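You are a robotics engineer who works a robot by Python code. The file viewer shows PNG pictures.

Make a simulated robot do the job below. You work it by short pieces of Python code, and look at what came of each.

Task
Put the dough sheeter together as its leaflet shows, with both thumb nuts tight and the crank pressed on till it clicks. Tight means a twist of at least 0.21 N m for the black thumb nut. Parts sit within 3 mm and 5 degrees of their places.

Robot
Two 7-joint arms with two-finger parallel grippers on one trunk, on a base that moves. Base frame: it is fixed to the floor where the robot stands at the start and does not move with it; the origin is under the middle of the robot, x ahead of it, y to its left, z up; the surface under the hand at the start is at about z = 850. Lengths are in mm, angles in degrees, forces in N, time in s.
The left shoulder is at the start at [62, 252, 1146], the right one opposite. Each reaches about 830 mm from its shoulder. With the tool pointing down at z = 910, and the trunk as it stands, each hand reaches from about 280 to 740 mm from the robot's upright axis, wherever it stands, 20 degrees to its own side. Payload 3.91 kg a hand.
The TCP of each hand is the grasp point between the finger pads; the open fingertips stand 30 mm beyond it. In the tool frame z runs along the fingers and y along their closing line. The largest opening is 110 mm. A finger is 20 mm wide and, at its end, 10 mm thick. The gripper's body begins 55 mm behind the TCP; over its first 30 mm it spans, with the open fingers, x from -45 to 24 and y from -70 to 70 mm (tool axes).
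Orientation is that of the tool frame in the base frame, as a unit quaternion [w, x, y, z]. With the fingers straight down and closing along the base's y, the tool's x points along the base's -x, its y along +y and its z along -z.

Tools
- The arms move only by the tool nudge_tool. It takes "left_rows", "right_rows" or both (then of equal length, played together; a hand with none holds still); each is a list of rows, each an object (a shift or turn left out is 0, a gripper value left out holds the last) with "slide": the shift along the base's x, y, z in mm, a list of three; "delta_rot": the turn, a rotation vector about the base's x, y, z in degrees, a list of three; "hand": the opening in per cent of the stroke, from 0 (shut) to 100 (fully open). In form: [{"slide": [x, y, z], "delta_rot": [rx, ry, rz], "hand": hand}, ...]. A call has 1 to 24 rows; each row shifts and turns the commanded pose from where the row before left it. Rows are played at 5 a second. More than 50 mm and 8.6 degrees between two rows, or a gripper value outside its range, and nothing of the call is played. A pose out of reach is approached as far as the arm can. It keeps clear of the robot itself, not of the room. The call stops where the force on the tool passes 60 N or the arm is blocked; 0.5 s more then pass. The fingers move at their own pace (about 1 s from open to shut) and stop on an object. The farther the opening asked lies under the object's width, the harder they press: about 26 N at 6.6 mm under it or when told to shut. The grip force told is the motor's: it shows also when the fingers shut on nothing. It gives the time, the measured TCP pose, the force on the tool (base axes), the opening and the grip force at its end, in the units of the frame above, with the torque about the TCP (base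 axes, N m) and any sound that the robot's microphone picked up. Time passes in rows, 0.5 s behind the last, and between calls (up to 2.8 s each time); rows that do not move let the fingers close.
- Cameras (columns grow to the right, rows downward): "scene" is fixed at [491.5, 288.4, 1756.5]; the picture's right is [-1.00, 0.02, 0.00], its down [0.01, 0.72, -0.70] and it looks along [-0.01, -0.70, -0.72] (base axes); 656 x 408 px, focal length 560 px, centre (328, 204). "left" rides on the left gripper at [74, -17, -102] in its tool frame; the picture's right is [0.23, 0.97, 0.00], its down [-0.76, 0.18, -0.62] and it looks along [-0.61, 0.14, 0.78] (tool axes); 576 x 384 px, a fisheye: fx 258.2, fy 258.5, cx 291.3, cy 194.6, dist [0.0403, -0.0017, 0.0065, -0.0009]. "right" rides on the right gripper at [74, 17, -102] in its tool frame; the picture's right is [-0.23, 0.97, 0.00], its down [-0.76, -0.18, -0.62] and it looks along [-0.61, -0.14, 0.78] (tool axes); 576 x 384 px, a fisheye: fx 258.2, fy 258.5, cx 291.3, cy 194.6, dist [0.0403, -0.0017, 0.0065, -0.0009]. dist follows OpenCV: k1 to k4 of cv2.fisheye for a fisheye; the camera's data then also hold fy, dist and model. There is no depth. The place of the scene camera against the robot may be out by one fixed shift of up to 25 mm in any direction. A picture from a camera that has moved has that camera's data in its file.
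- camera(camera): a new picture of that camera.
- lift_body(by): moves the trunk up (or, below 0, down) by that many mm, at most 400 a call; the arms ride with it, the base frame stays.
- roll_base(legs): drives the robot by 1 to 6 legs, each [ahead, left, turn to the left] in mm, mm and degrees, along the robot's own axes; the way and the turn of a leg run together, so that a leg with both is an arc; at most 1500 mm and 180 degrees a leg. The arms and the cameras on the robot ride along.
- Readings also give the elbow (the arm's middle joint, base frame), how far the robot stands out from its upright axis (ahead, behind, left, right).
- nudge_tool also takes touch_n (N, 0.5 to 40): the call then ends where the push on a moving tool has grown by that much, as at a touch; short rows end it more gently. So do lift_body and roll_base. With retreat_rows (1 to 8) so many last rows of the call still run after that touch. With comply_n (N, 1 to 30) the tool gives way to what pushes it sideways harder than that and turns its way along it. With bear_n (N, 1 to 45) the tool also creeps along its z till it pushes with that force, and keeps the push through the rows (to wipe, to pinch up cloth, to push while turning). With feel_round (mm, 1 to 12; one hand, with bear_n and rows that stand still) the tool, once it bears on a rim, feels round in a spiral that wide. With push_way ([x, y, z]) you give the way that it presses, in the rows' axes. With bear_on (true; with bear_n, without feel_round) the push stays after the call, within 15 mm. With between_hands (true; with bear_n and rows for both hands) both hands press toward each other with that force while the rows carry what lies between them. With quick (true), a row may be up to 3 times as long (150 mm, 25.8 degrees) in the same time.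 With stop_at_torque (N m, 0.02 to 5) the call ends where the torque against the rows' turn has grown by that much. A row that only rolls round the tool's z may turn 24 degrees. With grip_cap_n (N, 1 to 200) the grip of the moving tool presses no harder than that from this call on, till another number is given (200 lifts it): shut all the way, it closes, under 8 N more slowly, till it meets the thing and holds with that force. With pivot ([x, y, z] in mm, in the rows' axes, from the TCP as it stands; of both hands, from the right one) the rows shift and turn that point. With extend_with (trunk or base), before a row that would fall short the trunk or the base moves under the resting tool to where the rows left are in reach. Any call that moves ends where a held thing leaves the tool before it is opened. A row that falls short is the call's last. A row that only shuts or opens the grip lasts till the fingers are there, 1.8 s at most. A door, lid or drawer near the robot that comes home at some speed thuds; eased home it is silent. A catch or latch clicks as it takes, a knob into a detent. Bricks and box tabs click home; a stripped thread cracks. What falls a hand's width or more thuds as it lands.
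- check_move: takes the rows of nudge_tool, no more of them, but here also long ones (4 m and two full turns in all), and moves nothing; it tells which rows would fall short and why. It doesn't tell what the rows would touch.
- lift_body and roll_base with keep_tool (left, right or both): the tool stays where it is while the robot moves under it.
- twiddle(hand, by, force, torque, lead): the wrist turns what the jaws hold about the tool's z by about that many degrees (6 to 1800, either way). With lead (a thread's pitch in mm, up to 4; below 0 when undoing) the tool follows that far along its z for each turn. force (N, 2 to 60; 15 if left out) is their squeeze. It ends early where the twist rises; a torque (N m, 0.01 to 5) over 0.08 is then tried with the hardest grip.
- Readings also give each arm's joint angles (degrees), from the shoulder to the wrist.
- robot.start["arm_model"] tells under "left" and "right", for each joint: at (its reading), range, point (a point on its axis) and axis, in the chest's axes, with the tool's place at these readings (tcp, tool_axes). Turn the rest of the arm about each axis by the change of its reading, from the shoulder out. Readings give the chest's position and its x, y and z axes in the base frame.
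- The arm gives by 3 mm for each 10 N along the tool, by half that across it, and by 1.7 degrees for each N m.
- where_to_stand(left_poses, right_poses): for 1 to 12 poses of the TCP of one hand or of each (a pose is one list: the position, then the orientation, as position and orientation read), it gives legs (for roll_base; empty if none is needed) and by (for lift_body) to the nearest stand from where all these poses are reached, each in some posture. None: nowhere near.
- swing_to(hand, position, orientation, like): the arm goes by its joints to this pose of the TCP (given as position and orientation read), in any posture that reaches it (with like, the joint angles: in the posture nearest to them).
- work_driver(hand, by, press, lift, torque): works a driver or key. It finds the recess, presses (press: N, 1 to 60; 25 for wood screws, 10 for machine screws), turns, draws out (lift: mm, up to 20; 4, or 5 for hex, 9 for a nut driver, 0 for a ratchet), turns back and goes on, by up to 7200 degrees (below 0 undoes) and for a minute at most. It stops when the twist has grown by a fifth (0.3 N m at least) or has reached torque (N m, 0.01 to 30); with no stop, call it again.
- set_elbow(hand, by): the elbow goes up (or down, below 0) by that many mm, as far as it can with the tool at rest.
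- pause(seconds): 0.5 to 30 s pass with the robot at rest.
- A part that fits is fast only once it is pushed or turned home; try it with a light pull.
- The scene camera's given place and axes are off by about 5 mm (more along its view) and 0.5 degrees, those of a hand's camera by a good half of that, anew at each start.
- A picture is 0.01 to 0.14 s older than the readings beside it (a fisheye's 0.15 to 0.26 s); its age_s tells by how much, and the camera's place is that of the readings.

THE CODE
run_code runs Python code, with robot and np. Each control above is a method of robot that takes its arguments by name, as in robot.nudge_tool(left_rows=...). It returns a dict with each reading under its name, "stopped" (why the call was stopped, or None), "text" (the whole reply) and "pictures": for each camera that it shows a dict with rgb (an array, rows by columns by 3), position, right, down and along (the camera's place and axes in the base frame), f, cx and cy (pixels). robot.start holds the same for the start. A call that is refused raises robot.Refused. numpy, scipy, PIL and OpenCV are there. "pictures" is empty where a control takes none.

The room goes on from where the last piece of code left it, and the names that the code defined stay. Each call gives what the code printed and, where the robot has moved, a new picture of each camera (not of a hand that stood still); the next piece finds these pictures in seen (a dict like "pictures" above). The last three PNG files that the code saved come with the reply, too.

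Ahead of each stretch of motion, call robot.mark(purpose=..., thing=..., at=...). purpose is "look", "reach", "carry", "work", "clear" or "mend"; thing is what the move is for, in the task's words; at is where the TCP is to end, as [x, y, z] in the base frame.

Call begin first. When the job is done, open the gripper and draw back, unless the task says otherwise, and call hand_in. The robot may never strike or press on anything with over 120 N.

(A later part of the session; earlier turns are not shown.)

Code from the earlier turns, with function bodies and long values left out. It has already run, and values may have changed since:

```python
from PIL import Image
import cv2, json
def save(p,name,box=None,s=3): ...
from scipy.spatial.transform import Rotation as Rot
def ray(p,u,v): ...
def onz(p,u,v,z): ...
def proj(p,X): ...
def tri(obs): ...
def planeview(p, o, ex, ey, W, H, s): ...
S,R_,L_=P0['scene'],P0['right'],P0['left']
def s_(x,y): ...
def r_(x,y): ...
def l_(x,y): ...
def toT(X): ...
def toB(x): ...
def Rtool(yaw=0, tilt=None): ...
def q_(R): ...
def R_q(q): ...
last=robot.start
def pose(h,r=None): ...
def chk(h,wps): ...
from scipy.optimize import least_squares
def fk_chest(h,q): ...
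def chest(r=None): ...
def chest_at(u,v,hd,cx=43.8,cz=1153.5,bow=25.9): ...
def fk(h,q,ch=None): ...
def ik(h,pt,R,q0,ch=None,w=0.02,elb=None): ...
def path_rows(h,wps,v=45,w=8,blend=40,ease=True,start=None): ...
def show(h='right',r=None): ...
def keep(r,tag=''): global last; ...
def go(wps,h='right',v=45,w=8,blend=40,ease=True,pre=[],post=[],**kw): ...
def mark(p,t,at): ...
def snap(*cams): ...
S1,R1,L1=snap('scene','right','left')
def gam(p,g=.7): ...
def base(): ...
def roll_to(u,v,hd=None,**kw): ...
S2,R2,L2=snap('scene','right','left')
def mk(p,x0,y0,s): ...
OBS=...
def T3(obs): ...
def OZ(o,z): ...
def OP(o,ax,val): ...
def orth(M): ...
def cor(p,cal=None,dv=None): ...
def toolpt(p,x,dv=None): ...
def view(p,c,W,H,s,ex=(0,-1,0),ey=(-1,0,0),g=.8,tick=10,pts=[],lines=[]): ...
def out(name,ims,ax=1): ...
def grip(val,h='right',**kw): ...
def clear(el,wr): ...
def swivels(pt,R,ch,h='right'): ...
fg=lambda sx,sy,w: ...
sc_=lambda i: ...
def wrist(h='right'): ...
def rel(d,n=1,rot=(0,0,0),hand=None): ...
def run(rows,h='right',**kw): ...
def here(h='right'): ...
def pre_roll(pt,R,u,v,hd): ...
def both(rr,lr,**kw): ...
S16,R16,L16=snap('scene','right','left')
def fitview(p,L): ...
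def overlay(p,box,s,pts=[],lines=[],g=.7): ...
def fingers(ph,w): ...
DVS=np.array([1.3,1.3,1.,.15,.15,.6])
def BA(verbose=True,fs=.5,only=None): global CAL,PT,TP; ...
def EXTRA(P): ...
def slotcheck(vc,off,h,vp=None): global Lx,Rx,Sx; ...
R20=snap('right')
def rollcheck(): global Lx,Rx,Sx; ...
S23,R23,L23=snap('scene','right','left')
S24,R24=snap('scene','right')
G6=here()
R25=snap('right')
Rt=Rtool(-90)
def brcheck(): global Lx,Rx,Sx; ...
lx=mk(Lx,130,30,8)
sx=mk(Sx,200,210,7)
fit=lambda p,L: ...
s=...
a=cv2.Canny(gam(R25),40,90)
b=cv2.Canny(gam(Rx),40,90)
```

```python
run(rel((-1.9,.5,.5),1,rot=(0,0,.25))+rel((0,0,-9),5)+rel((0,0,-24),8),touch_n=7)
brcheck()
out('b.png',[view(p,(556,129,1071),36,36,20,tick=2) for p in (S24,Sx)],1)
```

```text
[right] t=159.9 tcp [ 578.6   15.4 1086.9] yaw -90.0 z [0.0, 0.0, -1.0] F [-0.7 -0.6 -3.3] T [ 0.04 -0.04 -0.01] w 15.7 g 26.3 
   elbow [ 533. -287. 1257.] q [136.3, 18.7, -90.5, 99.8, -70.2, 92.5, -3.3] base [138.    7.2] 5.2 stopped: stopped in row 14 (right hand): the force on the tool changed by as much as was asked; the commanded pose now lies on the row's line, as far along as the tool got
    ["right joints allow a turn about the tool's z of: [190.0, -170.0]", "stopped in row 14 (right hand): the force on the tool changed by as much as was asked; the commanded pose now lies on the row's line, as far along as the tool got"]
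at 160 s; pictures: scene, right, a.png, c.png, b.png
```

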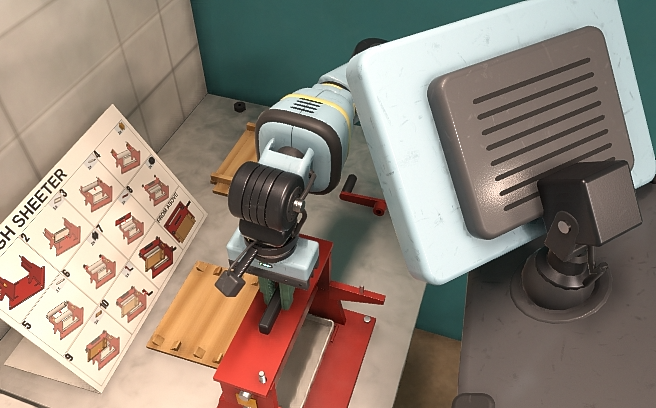

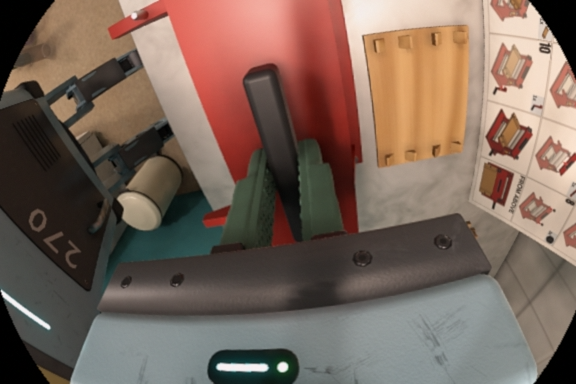

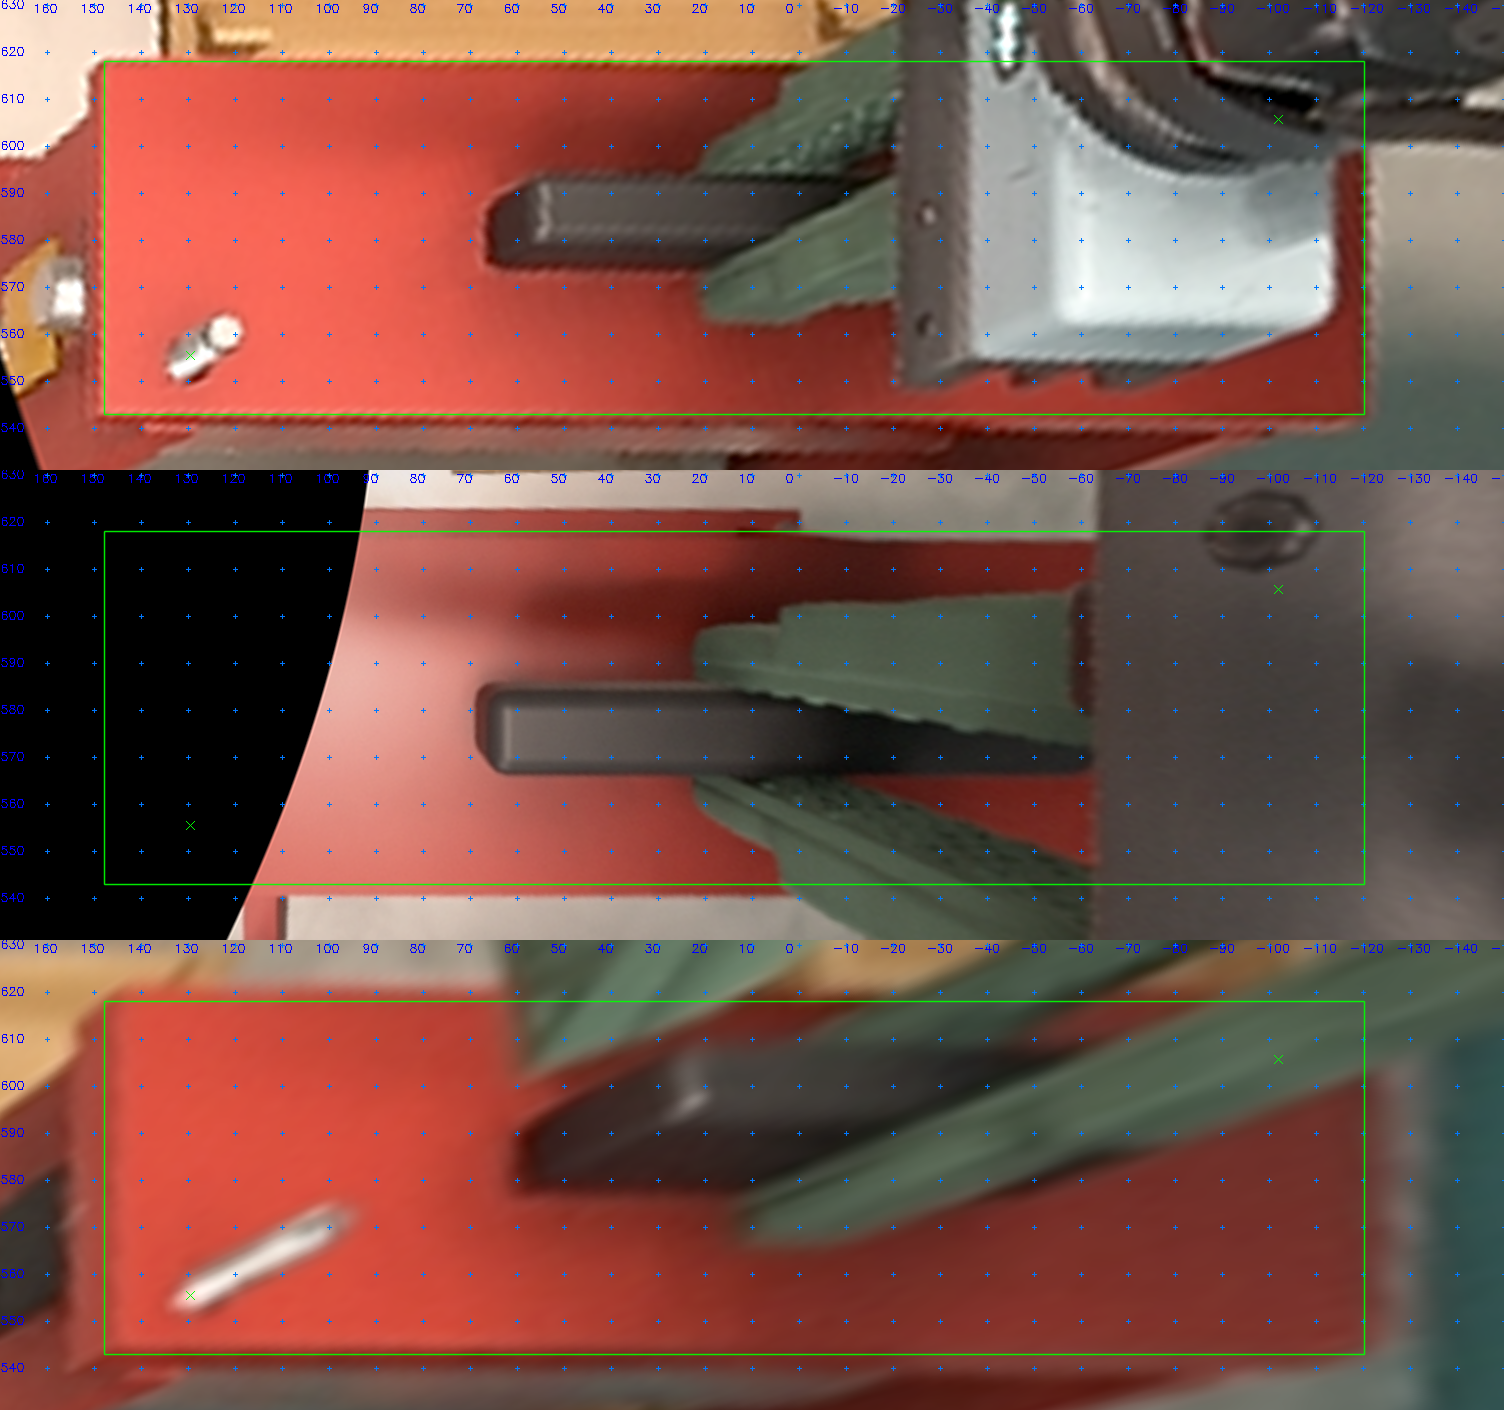

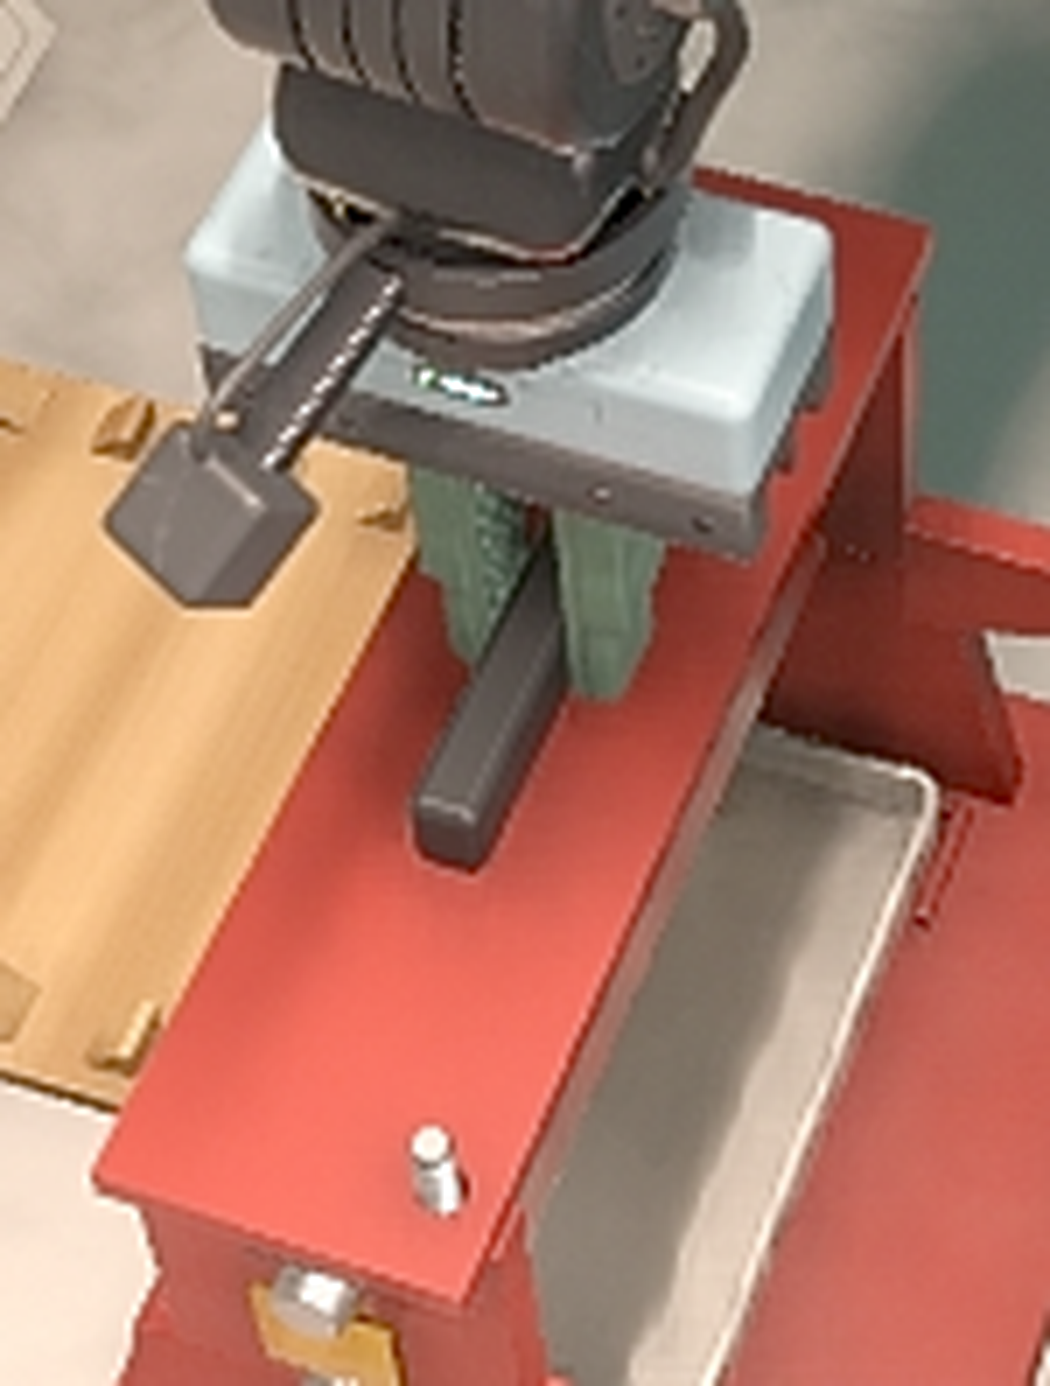

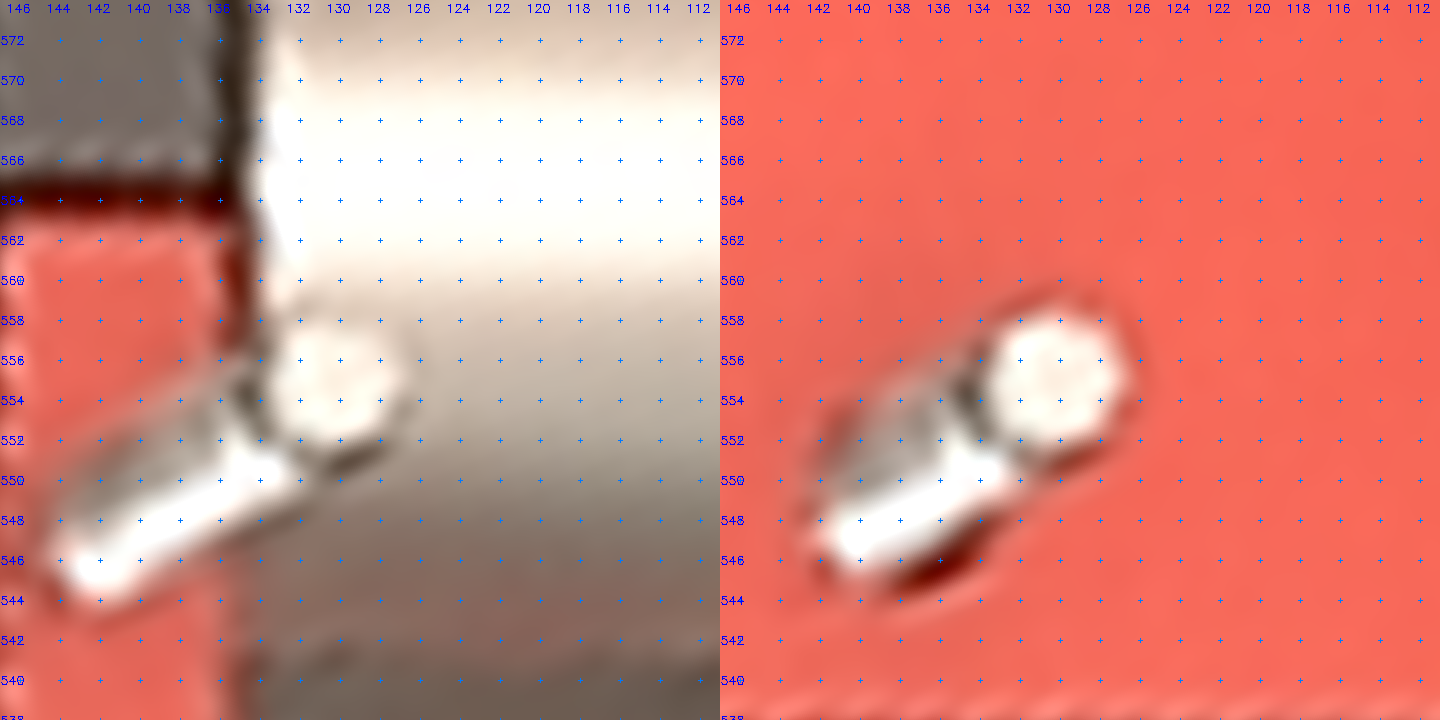

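```python
r20=mk(R20,0,0,1)
out('a.png',[view(R20,(480,-640,z),90,70,8,tick=5,g=.5) for z in (866,850)],1)
out('b.png',[view(p,(965,-640,z),90,70,8,tick=5,g=.5) for p,z in ((R2,866),(R2,850))],1)
print(T3(OBS['near nut']+[(R20,419,33.5)]))
for p,uv in ((R_,(196,2)),(R_,(196,50)),(R16,(60+1058/3,530/3)),(L1,(100+785/4,0)),(L1,(100+722/4,155/4))):print('wall',OZ((p,*uv),0))
out('c.png',overlay(R23,(300,0,576,260),4,lines=[[(u,-670,850) for u in range(600,900,10)]],g=.5))
```

```text
(array([ 478.6, -631. ,  865.6]), [0.3, 0.5, 0.3, 1.2, 0.7, 0.2])
wall [ 253.8 -676.7    0. ]
wall [ 500.8 -673.8    0. ]
wall [-315.  -677.7    0. ]
wall [ 222.1 -671.     0. ]
wall [ 479.2 -661.9    0. ]
at 160 s; pictures: a.png, b.png, c.png
```

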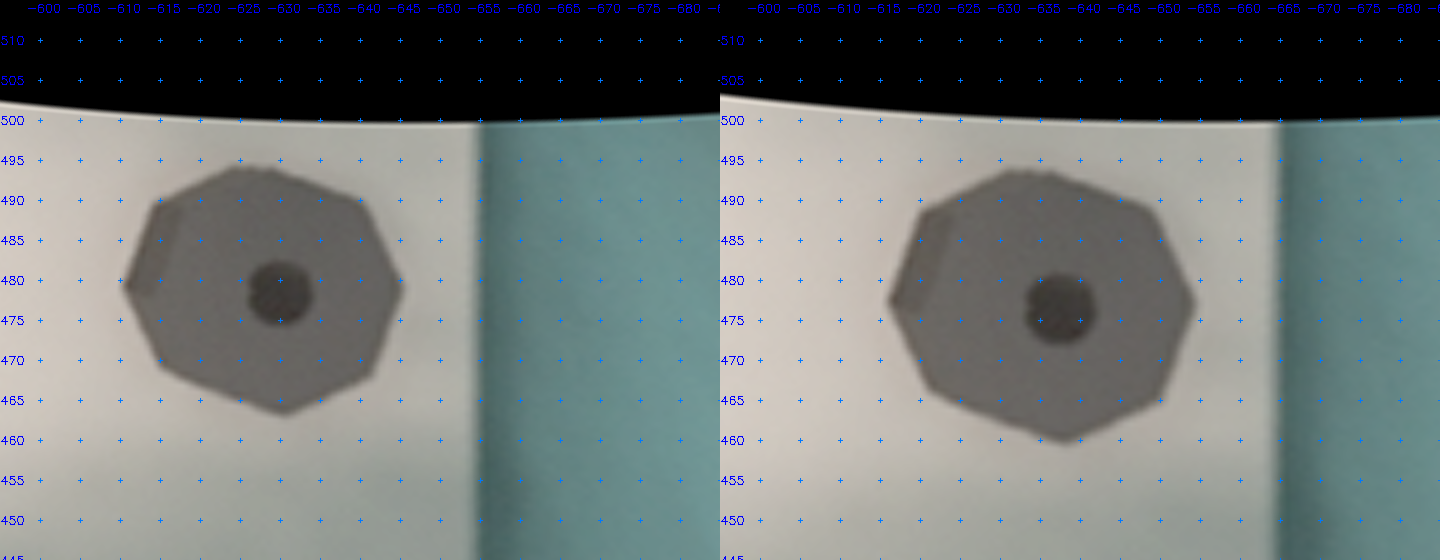

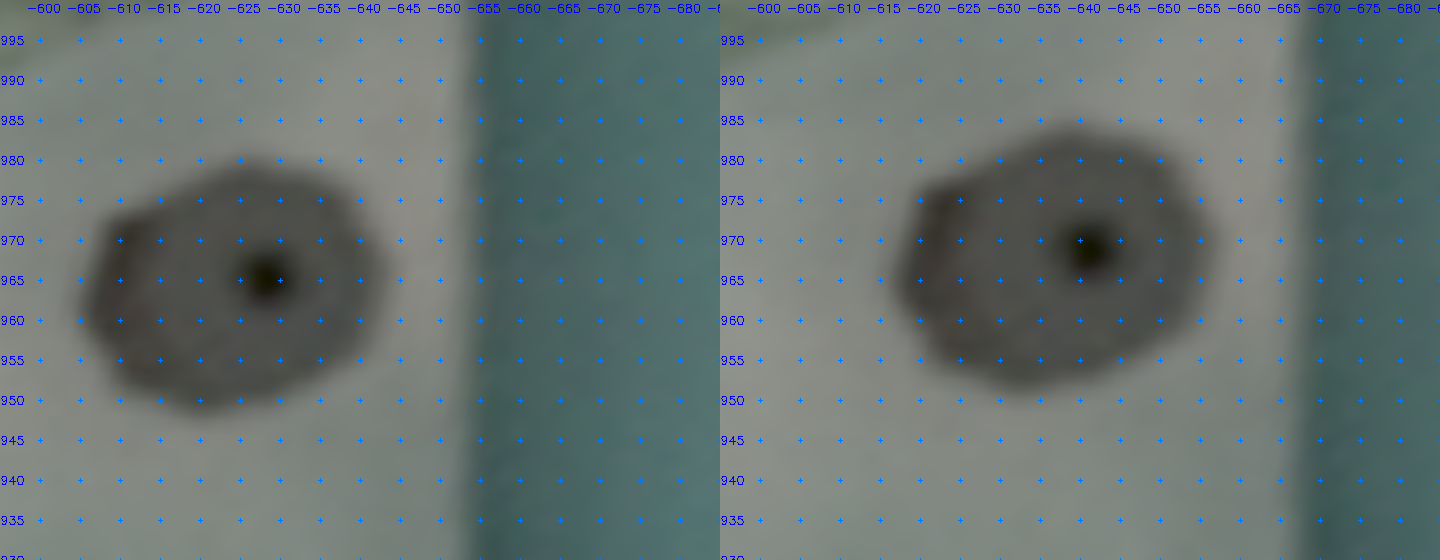

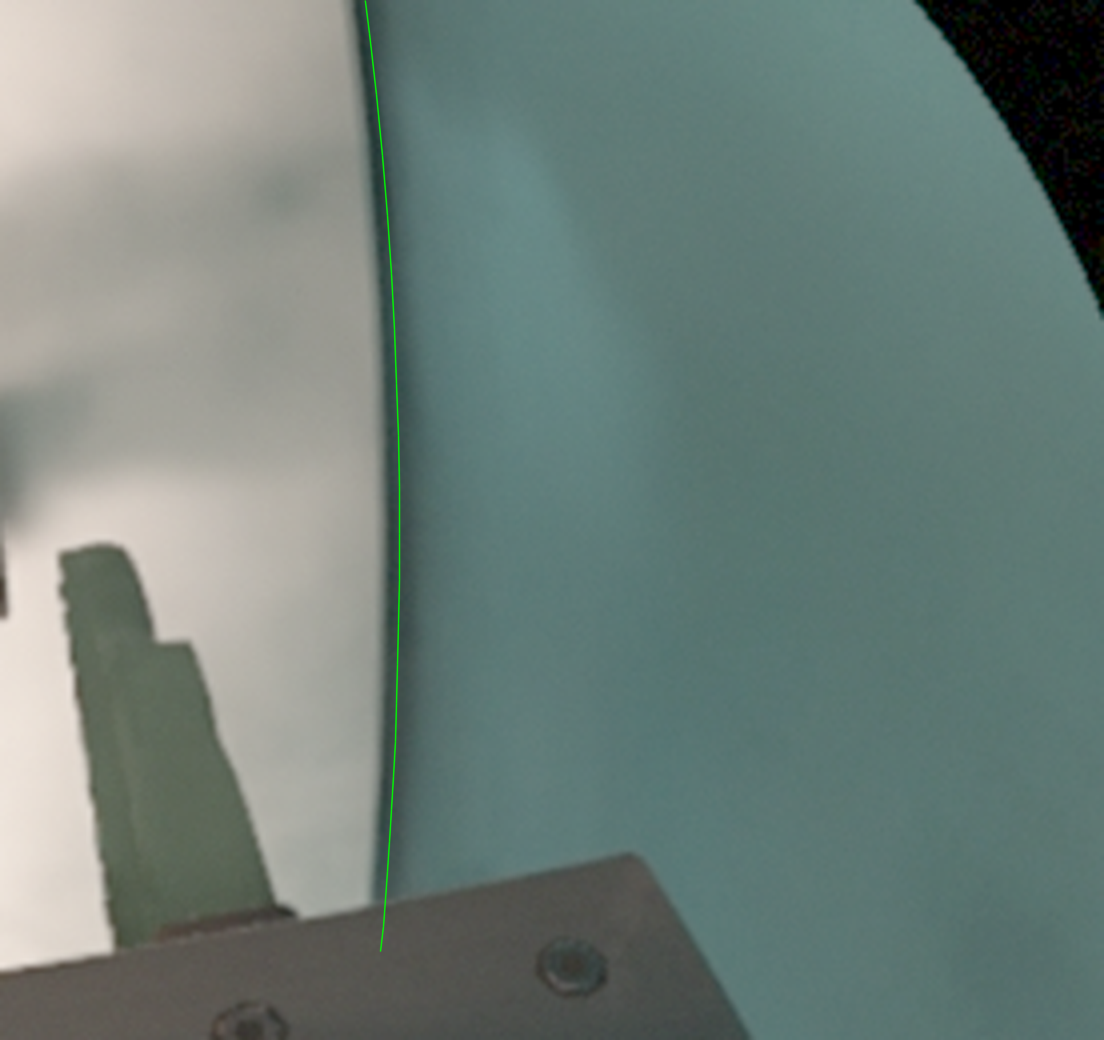

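```python
def Rlean(yaw,a=14):return Rtool(yaw)*Rot.from_euler('y',-a,degrees=True)
def tcp_for(pt,R,off):return np.array(pt,float)-toT(R.apply(off))
Rg=Rlean(-110.5);nut=np.array([478.5,-630.2,861.5]);g=tcp_for(nut,Rg,[0,0,24])
hv=tcp_for(nut,Rg,[0,0,58])
wps=[((579,12,1150),None),((570,-230,1140),None,42),((520,-500,1040),Rg),(tcp_for(nut,Rg,[0,0,110]),Rg),(hv,Rg)]
rows=path_rows('right',wps+[(g,Rg)],v=47,blend=50);print(len(rows),robot.check_move(right_rows=rows)['text'],g,hv)
mark('clear','bridge plate',(579,12,1140))
run(rel((0,0,-1),1,hand=32)+[{}])
mark('reach','thumb nut',g)
go(wps,v=47,blend=40)
S26,R26=snap('scene','right')
out('a.png',[view(R26,(480,-635,z),80,70,9,tick=5,g=.5) for z in (866,850)],1)
save(gam(R26,.5),'b.png',(180,60,400,240),6)
save(gam(S26),'c.png',(200,210,350,408),7)
```

```text
20 every row is in reach [ 480.53 -624.76  884.79] [ 483.41 -617.06  917.78]
[right] t=160.6 tcp [ 578.3   13.9 1086.5] yaw -90.0 z [0.0, 0.0, -1.0] F [-0.2  1.6  0.5] T [-0.02  0.    0.01] w 34.6 g 0.1 
   elbow [ 532. -291. 1253.] q [136.2, 18.7, -90.6, 99.9, -70.3, 92.4, -3.3] base [138.    7.2] 5.2 stopped: None
    ["right joints allow a turn about the tool's z of: [200.0, -170.0]"]
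[right] t=164.8 tcp [ 481.4 -616.8  916.6] yaw -110.4 z [-0.084, -0.231, -0.969] F [-0.4  0.1  0. ] T [ 0.    0.   -0.01] w 45.6 g 0.0 
   elbow [ 191. -570. 1118.] q [130.3, 106.0, -107.5, 105.2, -107.6, 93.2, -64.6] base [138.    7.2] 5.2 stopped: None
    ["right joints allow a turn about the tool's z of: [240.0, -100.0]"]
at 165 s; pictures: scene, right, a.png, b.png, c.png
```

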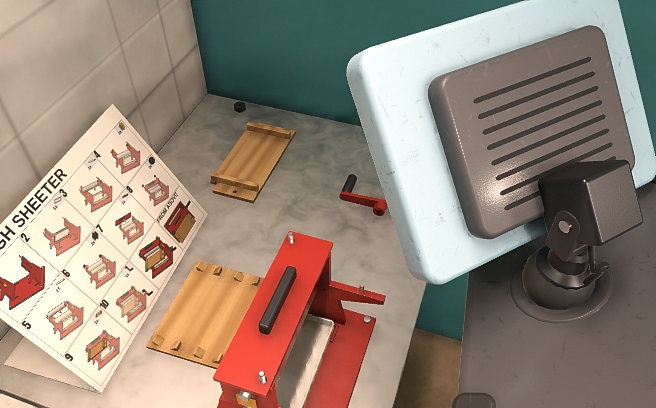

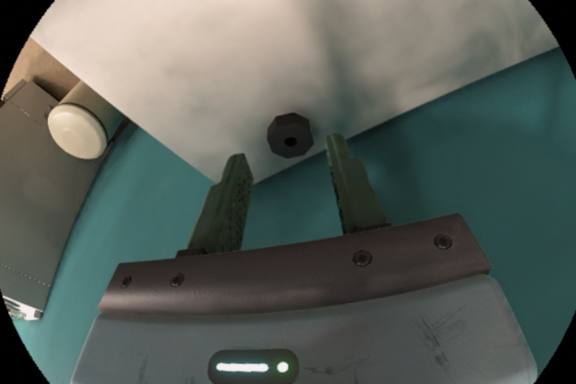

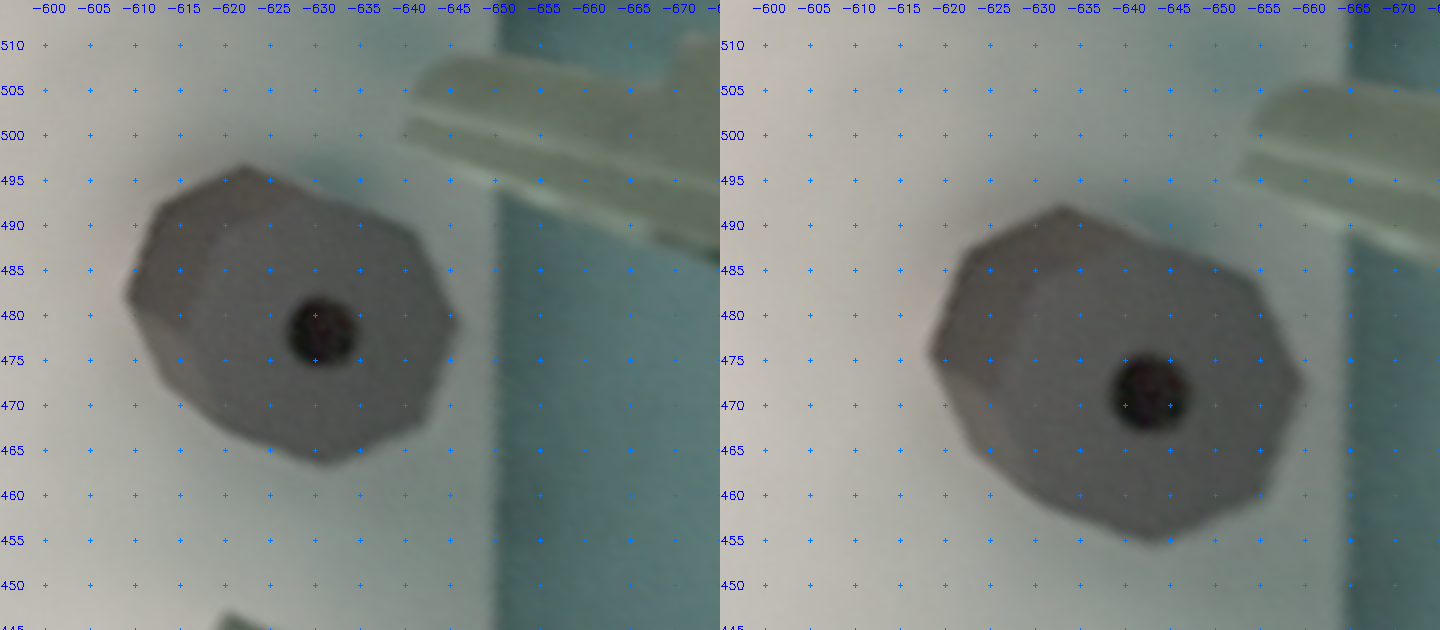

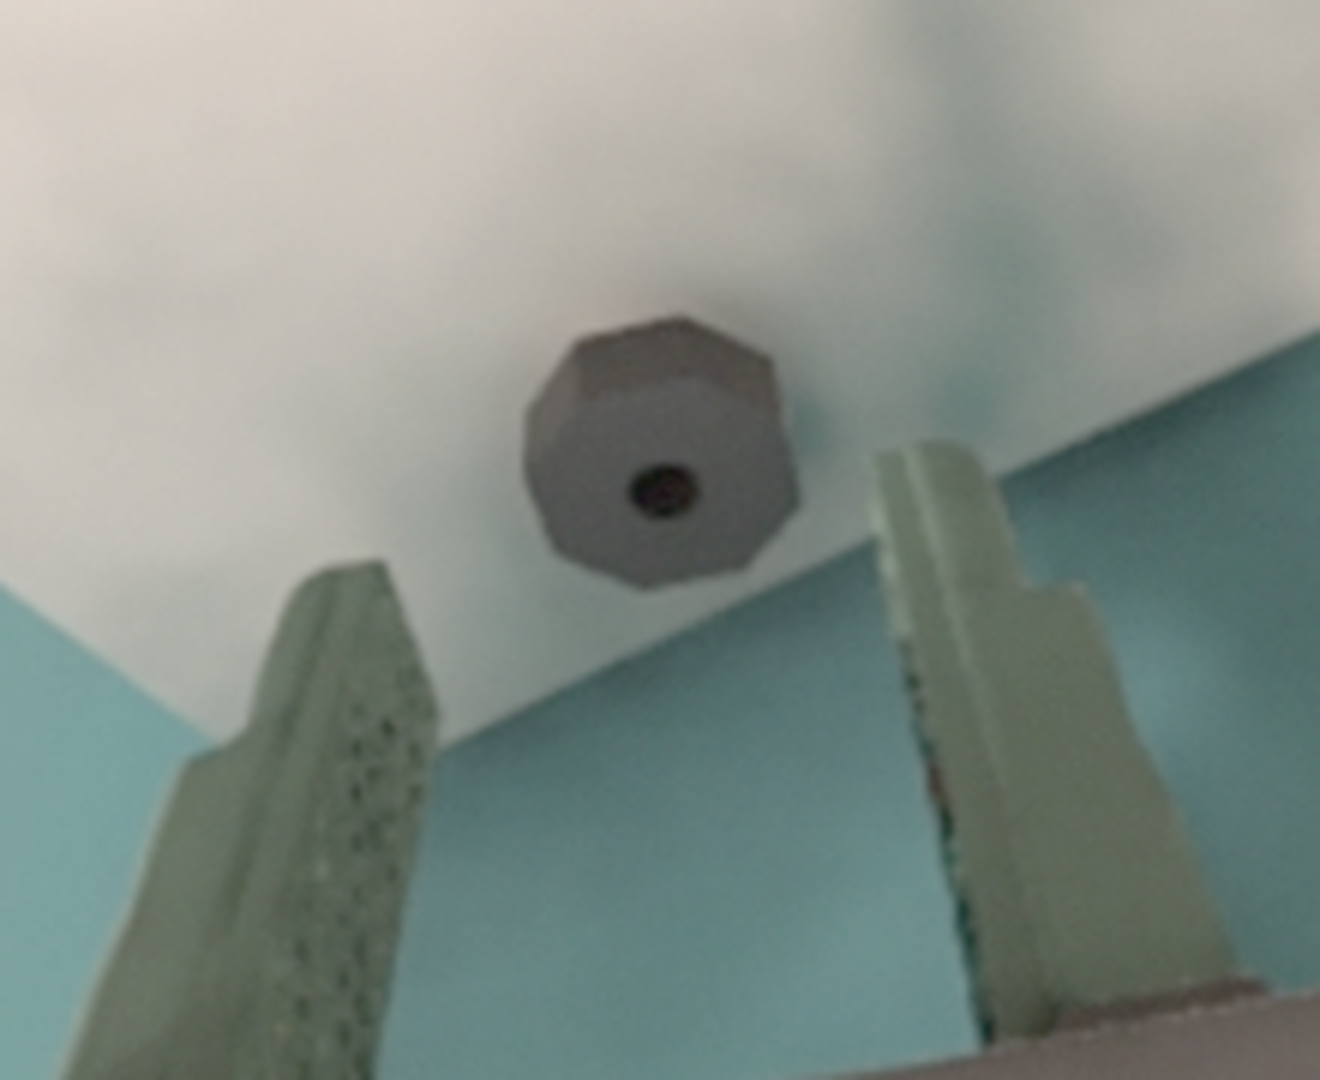

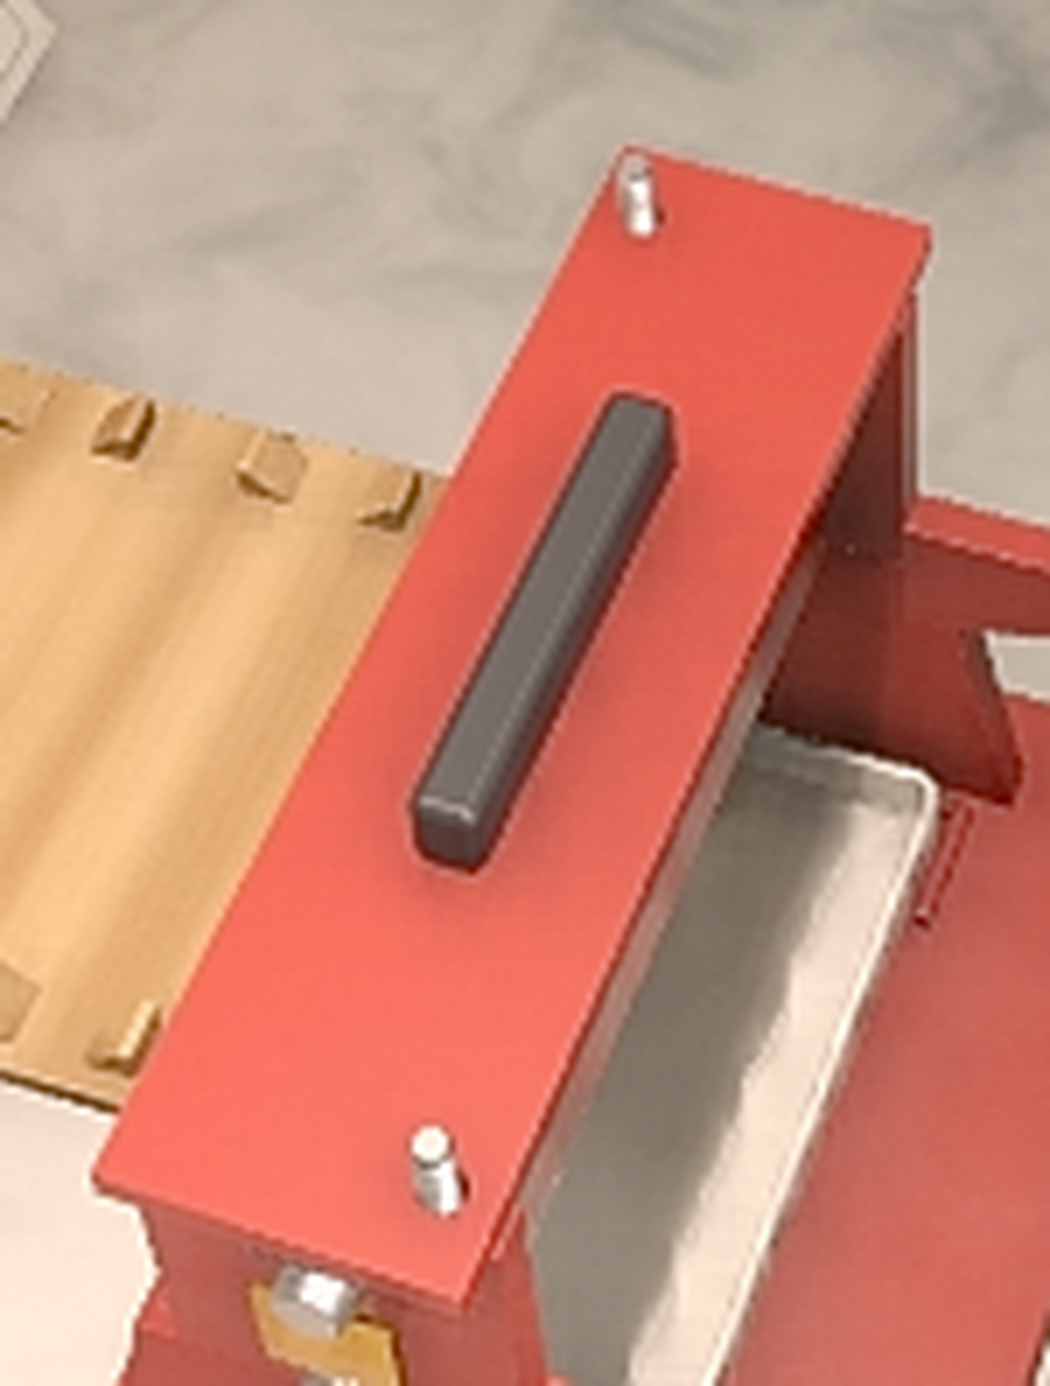

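```python
show('right')
print(nut,g)
```

```text
[right] t=164.8 tcp [ 481.4 -616.8  916.6] yaw -110.4 z [-0.084, -0.231, -0.969] F [-0.4  0.1  0. ] T [ 0.    0.   -0.01] w 45.6 g 0.0 
   elbow [ 191. -570. 1118.] q [130.3, 106.0, -107.5, 105.2, -107.6, 93.2, -64.6] base [138.    7.2] 5.2 stopped: None
    ["right joints allow a turn about the tool's z of: [240.0, -100.0]"]
[ 478.5 -630.2  861.5] [ 480.53 -624.76  884.79]
at 165 s; pictures: none, as the robot has not moved
```

```python
S,Rp,Lp=snap('scene','right','left')
Image.fromarray(S['rgb']).resize((1312,816),Image.LANCZOS).save('a.png')
Image.fromarray(gam(Rp,.8)).resize((1152,768),Image.LANCZOS).save('b.png')
Image.fromarray(gam(Lp,.8)).resize((1152,768),Image.LANCZOS).save('c.png')
```

```text
at 165 s; pictures: a.png, b.png, c.png
```

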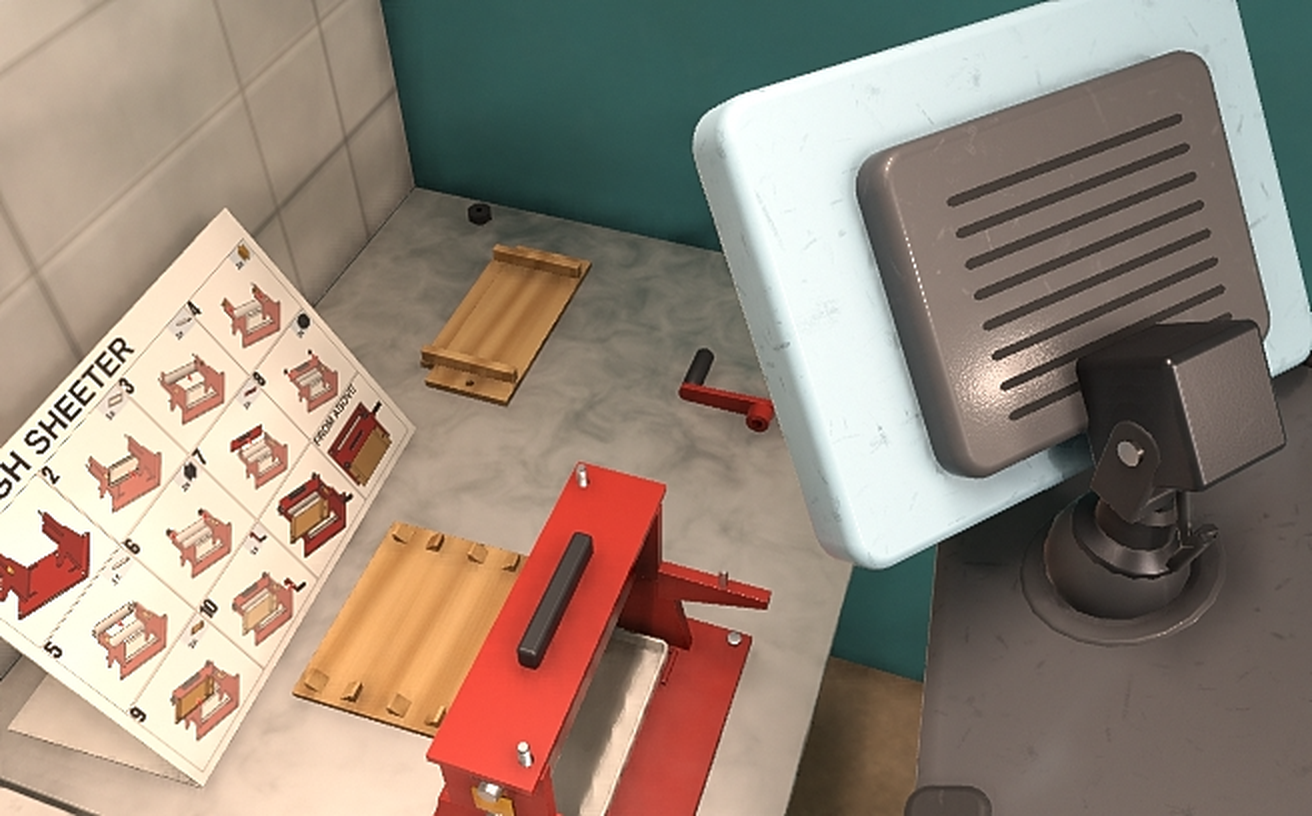

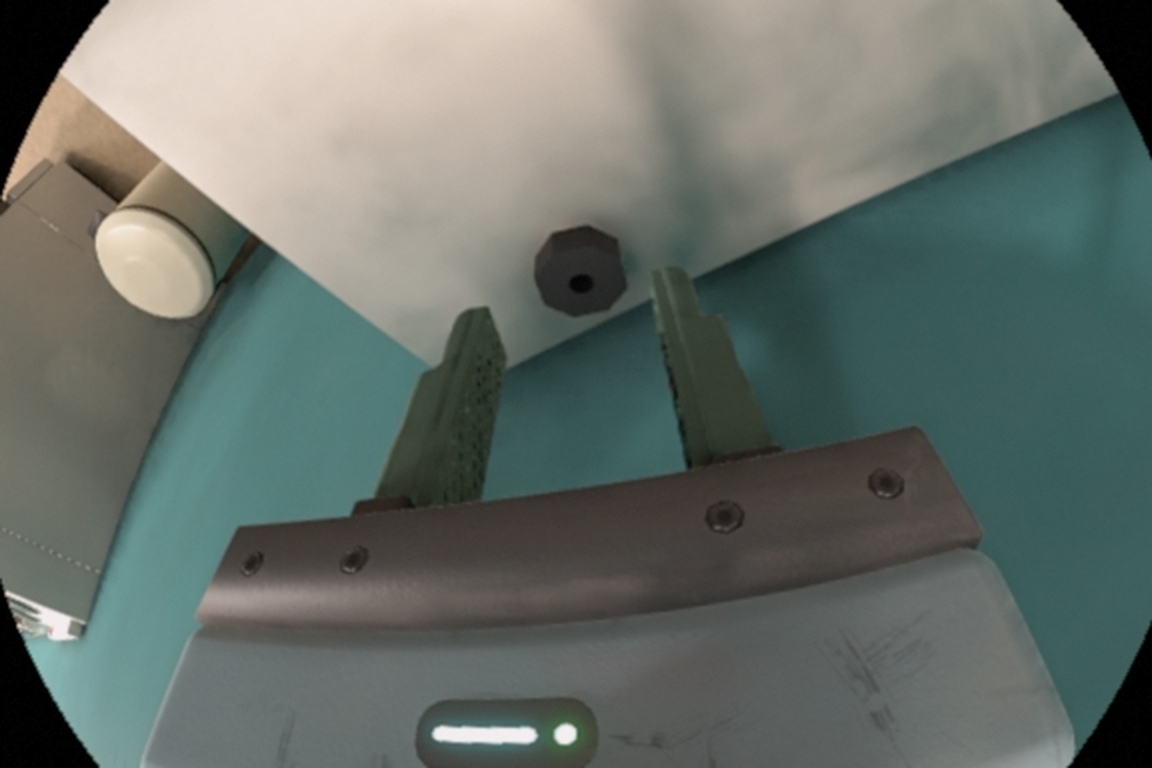

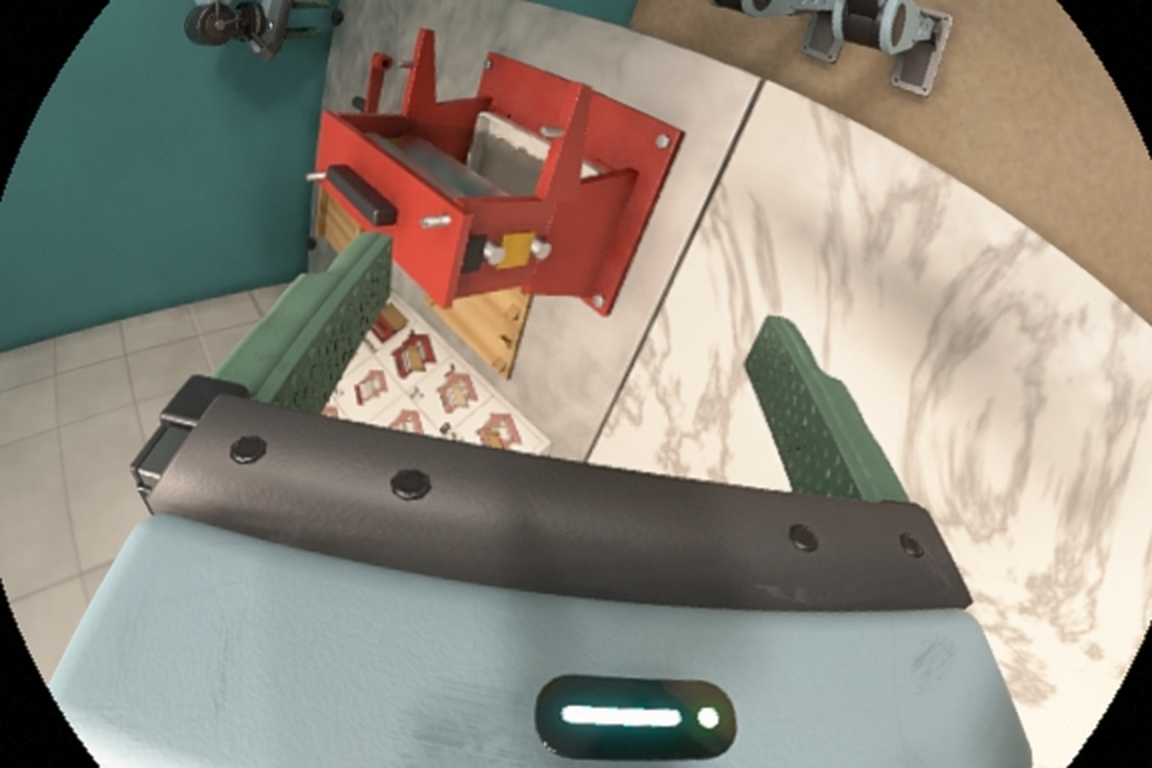

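```python
mark('reach','thumb nut',g)
go([(g,Rg)],v=20)
grip(0)
Rn1=snap('right')
out('a.png',view(Rn1,(478.5,-630,866),90,90,9,pts=[toolpt(Rn1,[0,0,24])+[0,0,4.5]]))
```

```text
[right] t=166.0 tcp [ 483.  -625.4  886.1] yaw -110.5 z [-0.088, -0.222, -0.971] F [ 0.8 -0.7 -0.7] T [-0.02 -0.01 -0.03] w 45.6 g 0.1 
   elbow [ 198. -573. 1117.] q [127.6, 104.8, -110.9, 102.2, -107.4, 87.0, -64.9] base [138.    7.2] 5.2 stopped: None
    ["right joints allow a turn about the tool's z of: [240.0, -100.0]"]
[right] t=166.5 tcp [ 482.8 -625.4  885.8] yaw -110.5 z [-0.088, -0.222, -0.971] F [ 0.7 -0.1 -0.1] T [0.   0.02 0.03] w 28.8 g 26.1 
   elbow [ 198. -573. 1117.] q [127.6, 104.8, -111.0, 102.2, -107.5, 86.9, -64.9] base [138.    7.2] 5.2 stopped: None
    ['left_mean force: [0.07, -0.09, 0.15]', 'right_mean force: [-0.17, 0.3, -0.09]', "right joints allow a turn about the tool's z of: [240.0, -100.0]"]
at 167 s; pictures: scene, right, a.png
```

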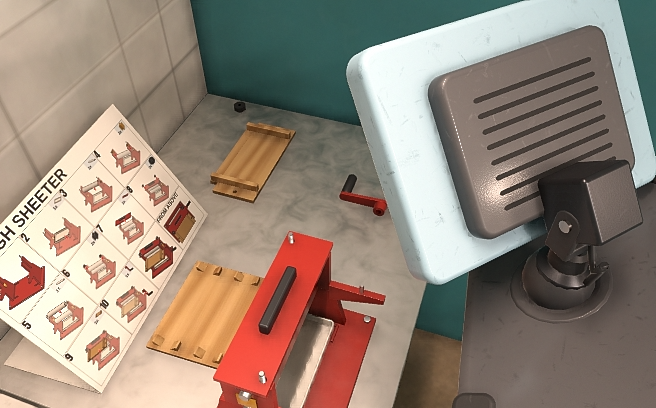

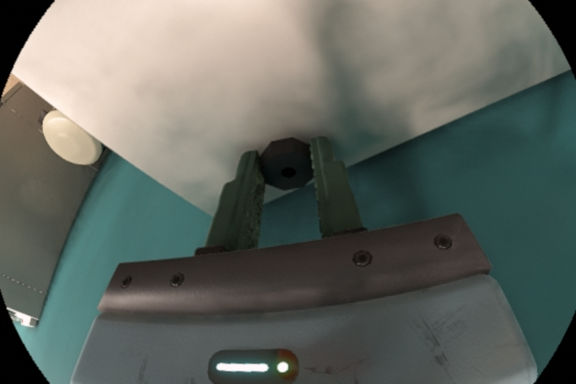

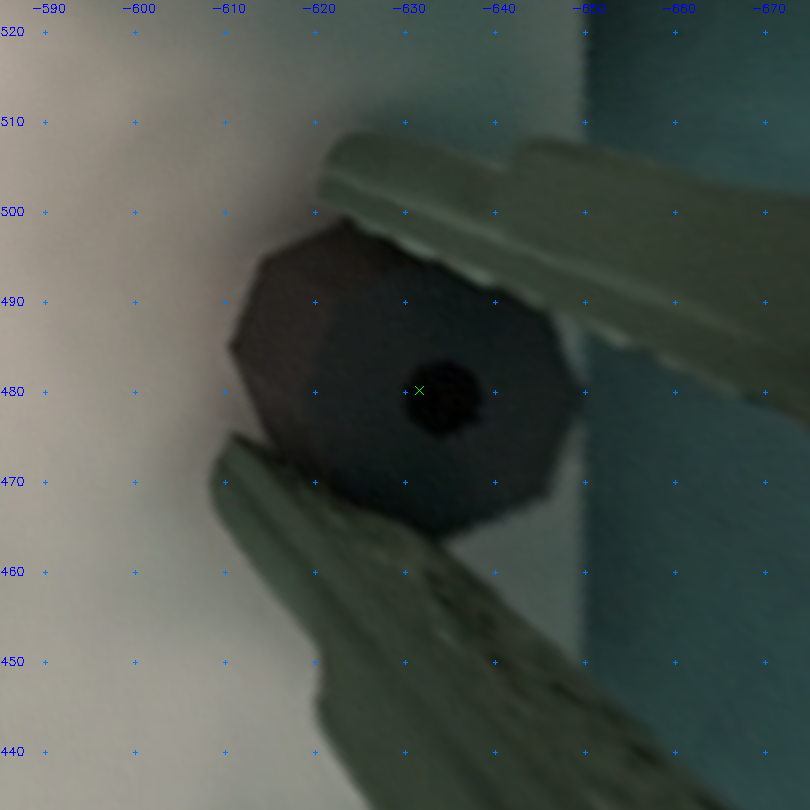

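```python
def crop(p,x0,y0,w,h,s,g=.5,lo=None,hi=None):
    a=p['rgb'][y0:y0+h,x0:x0+w].astype(np.float32)
    a=cv2.resize(a,(w*s,h*s),interpolation=cv2.INTER_CUBIC)
    if lo is not None:a=(a-lo)/(hi-lo)*255
    return (np.clip(a/255,0,1)**g*255).astype(np.uint8)
out('a.png',[crop(Rp,255,100,70,70,10,.8,20,110),crop(Rn1,250,128,70,70,10,.8,0,70)])
```

```text
at 167 s; pictures: a.png
```

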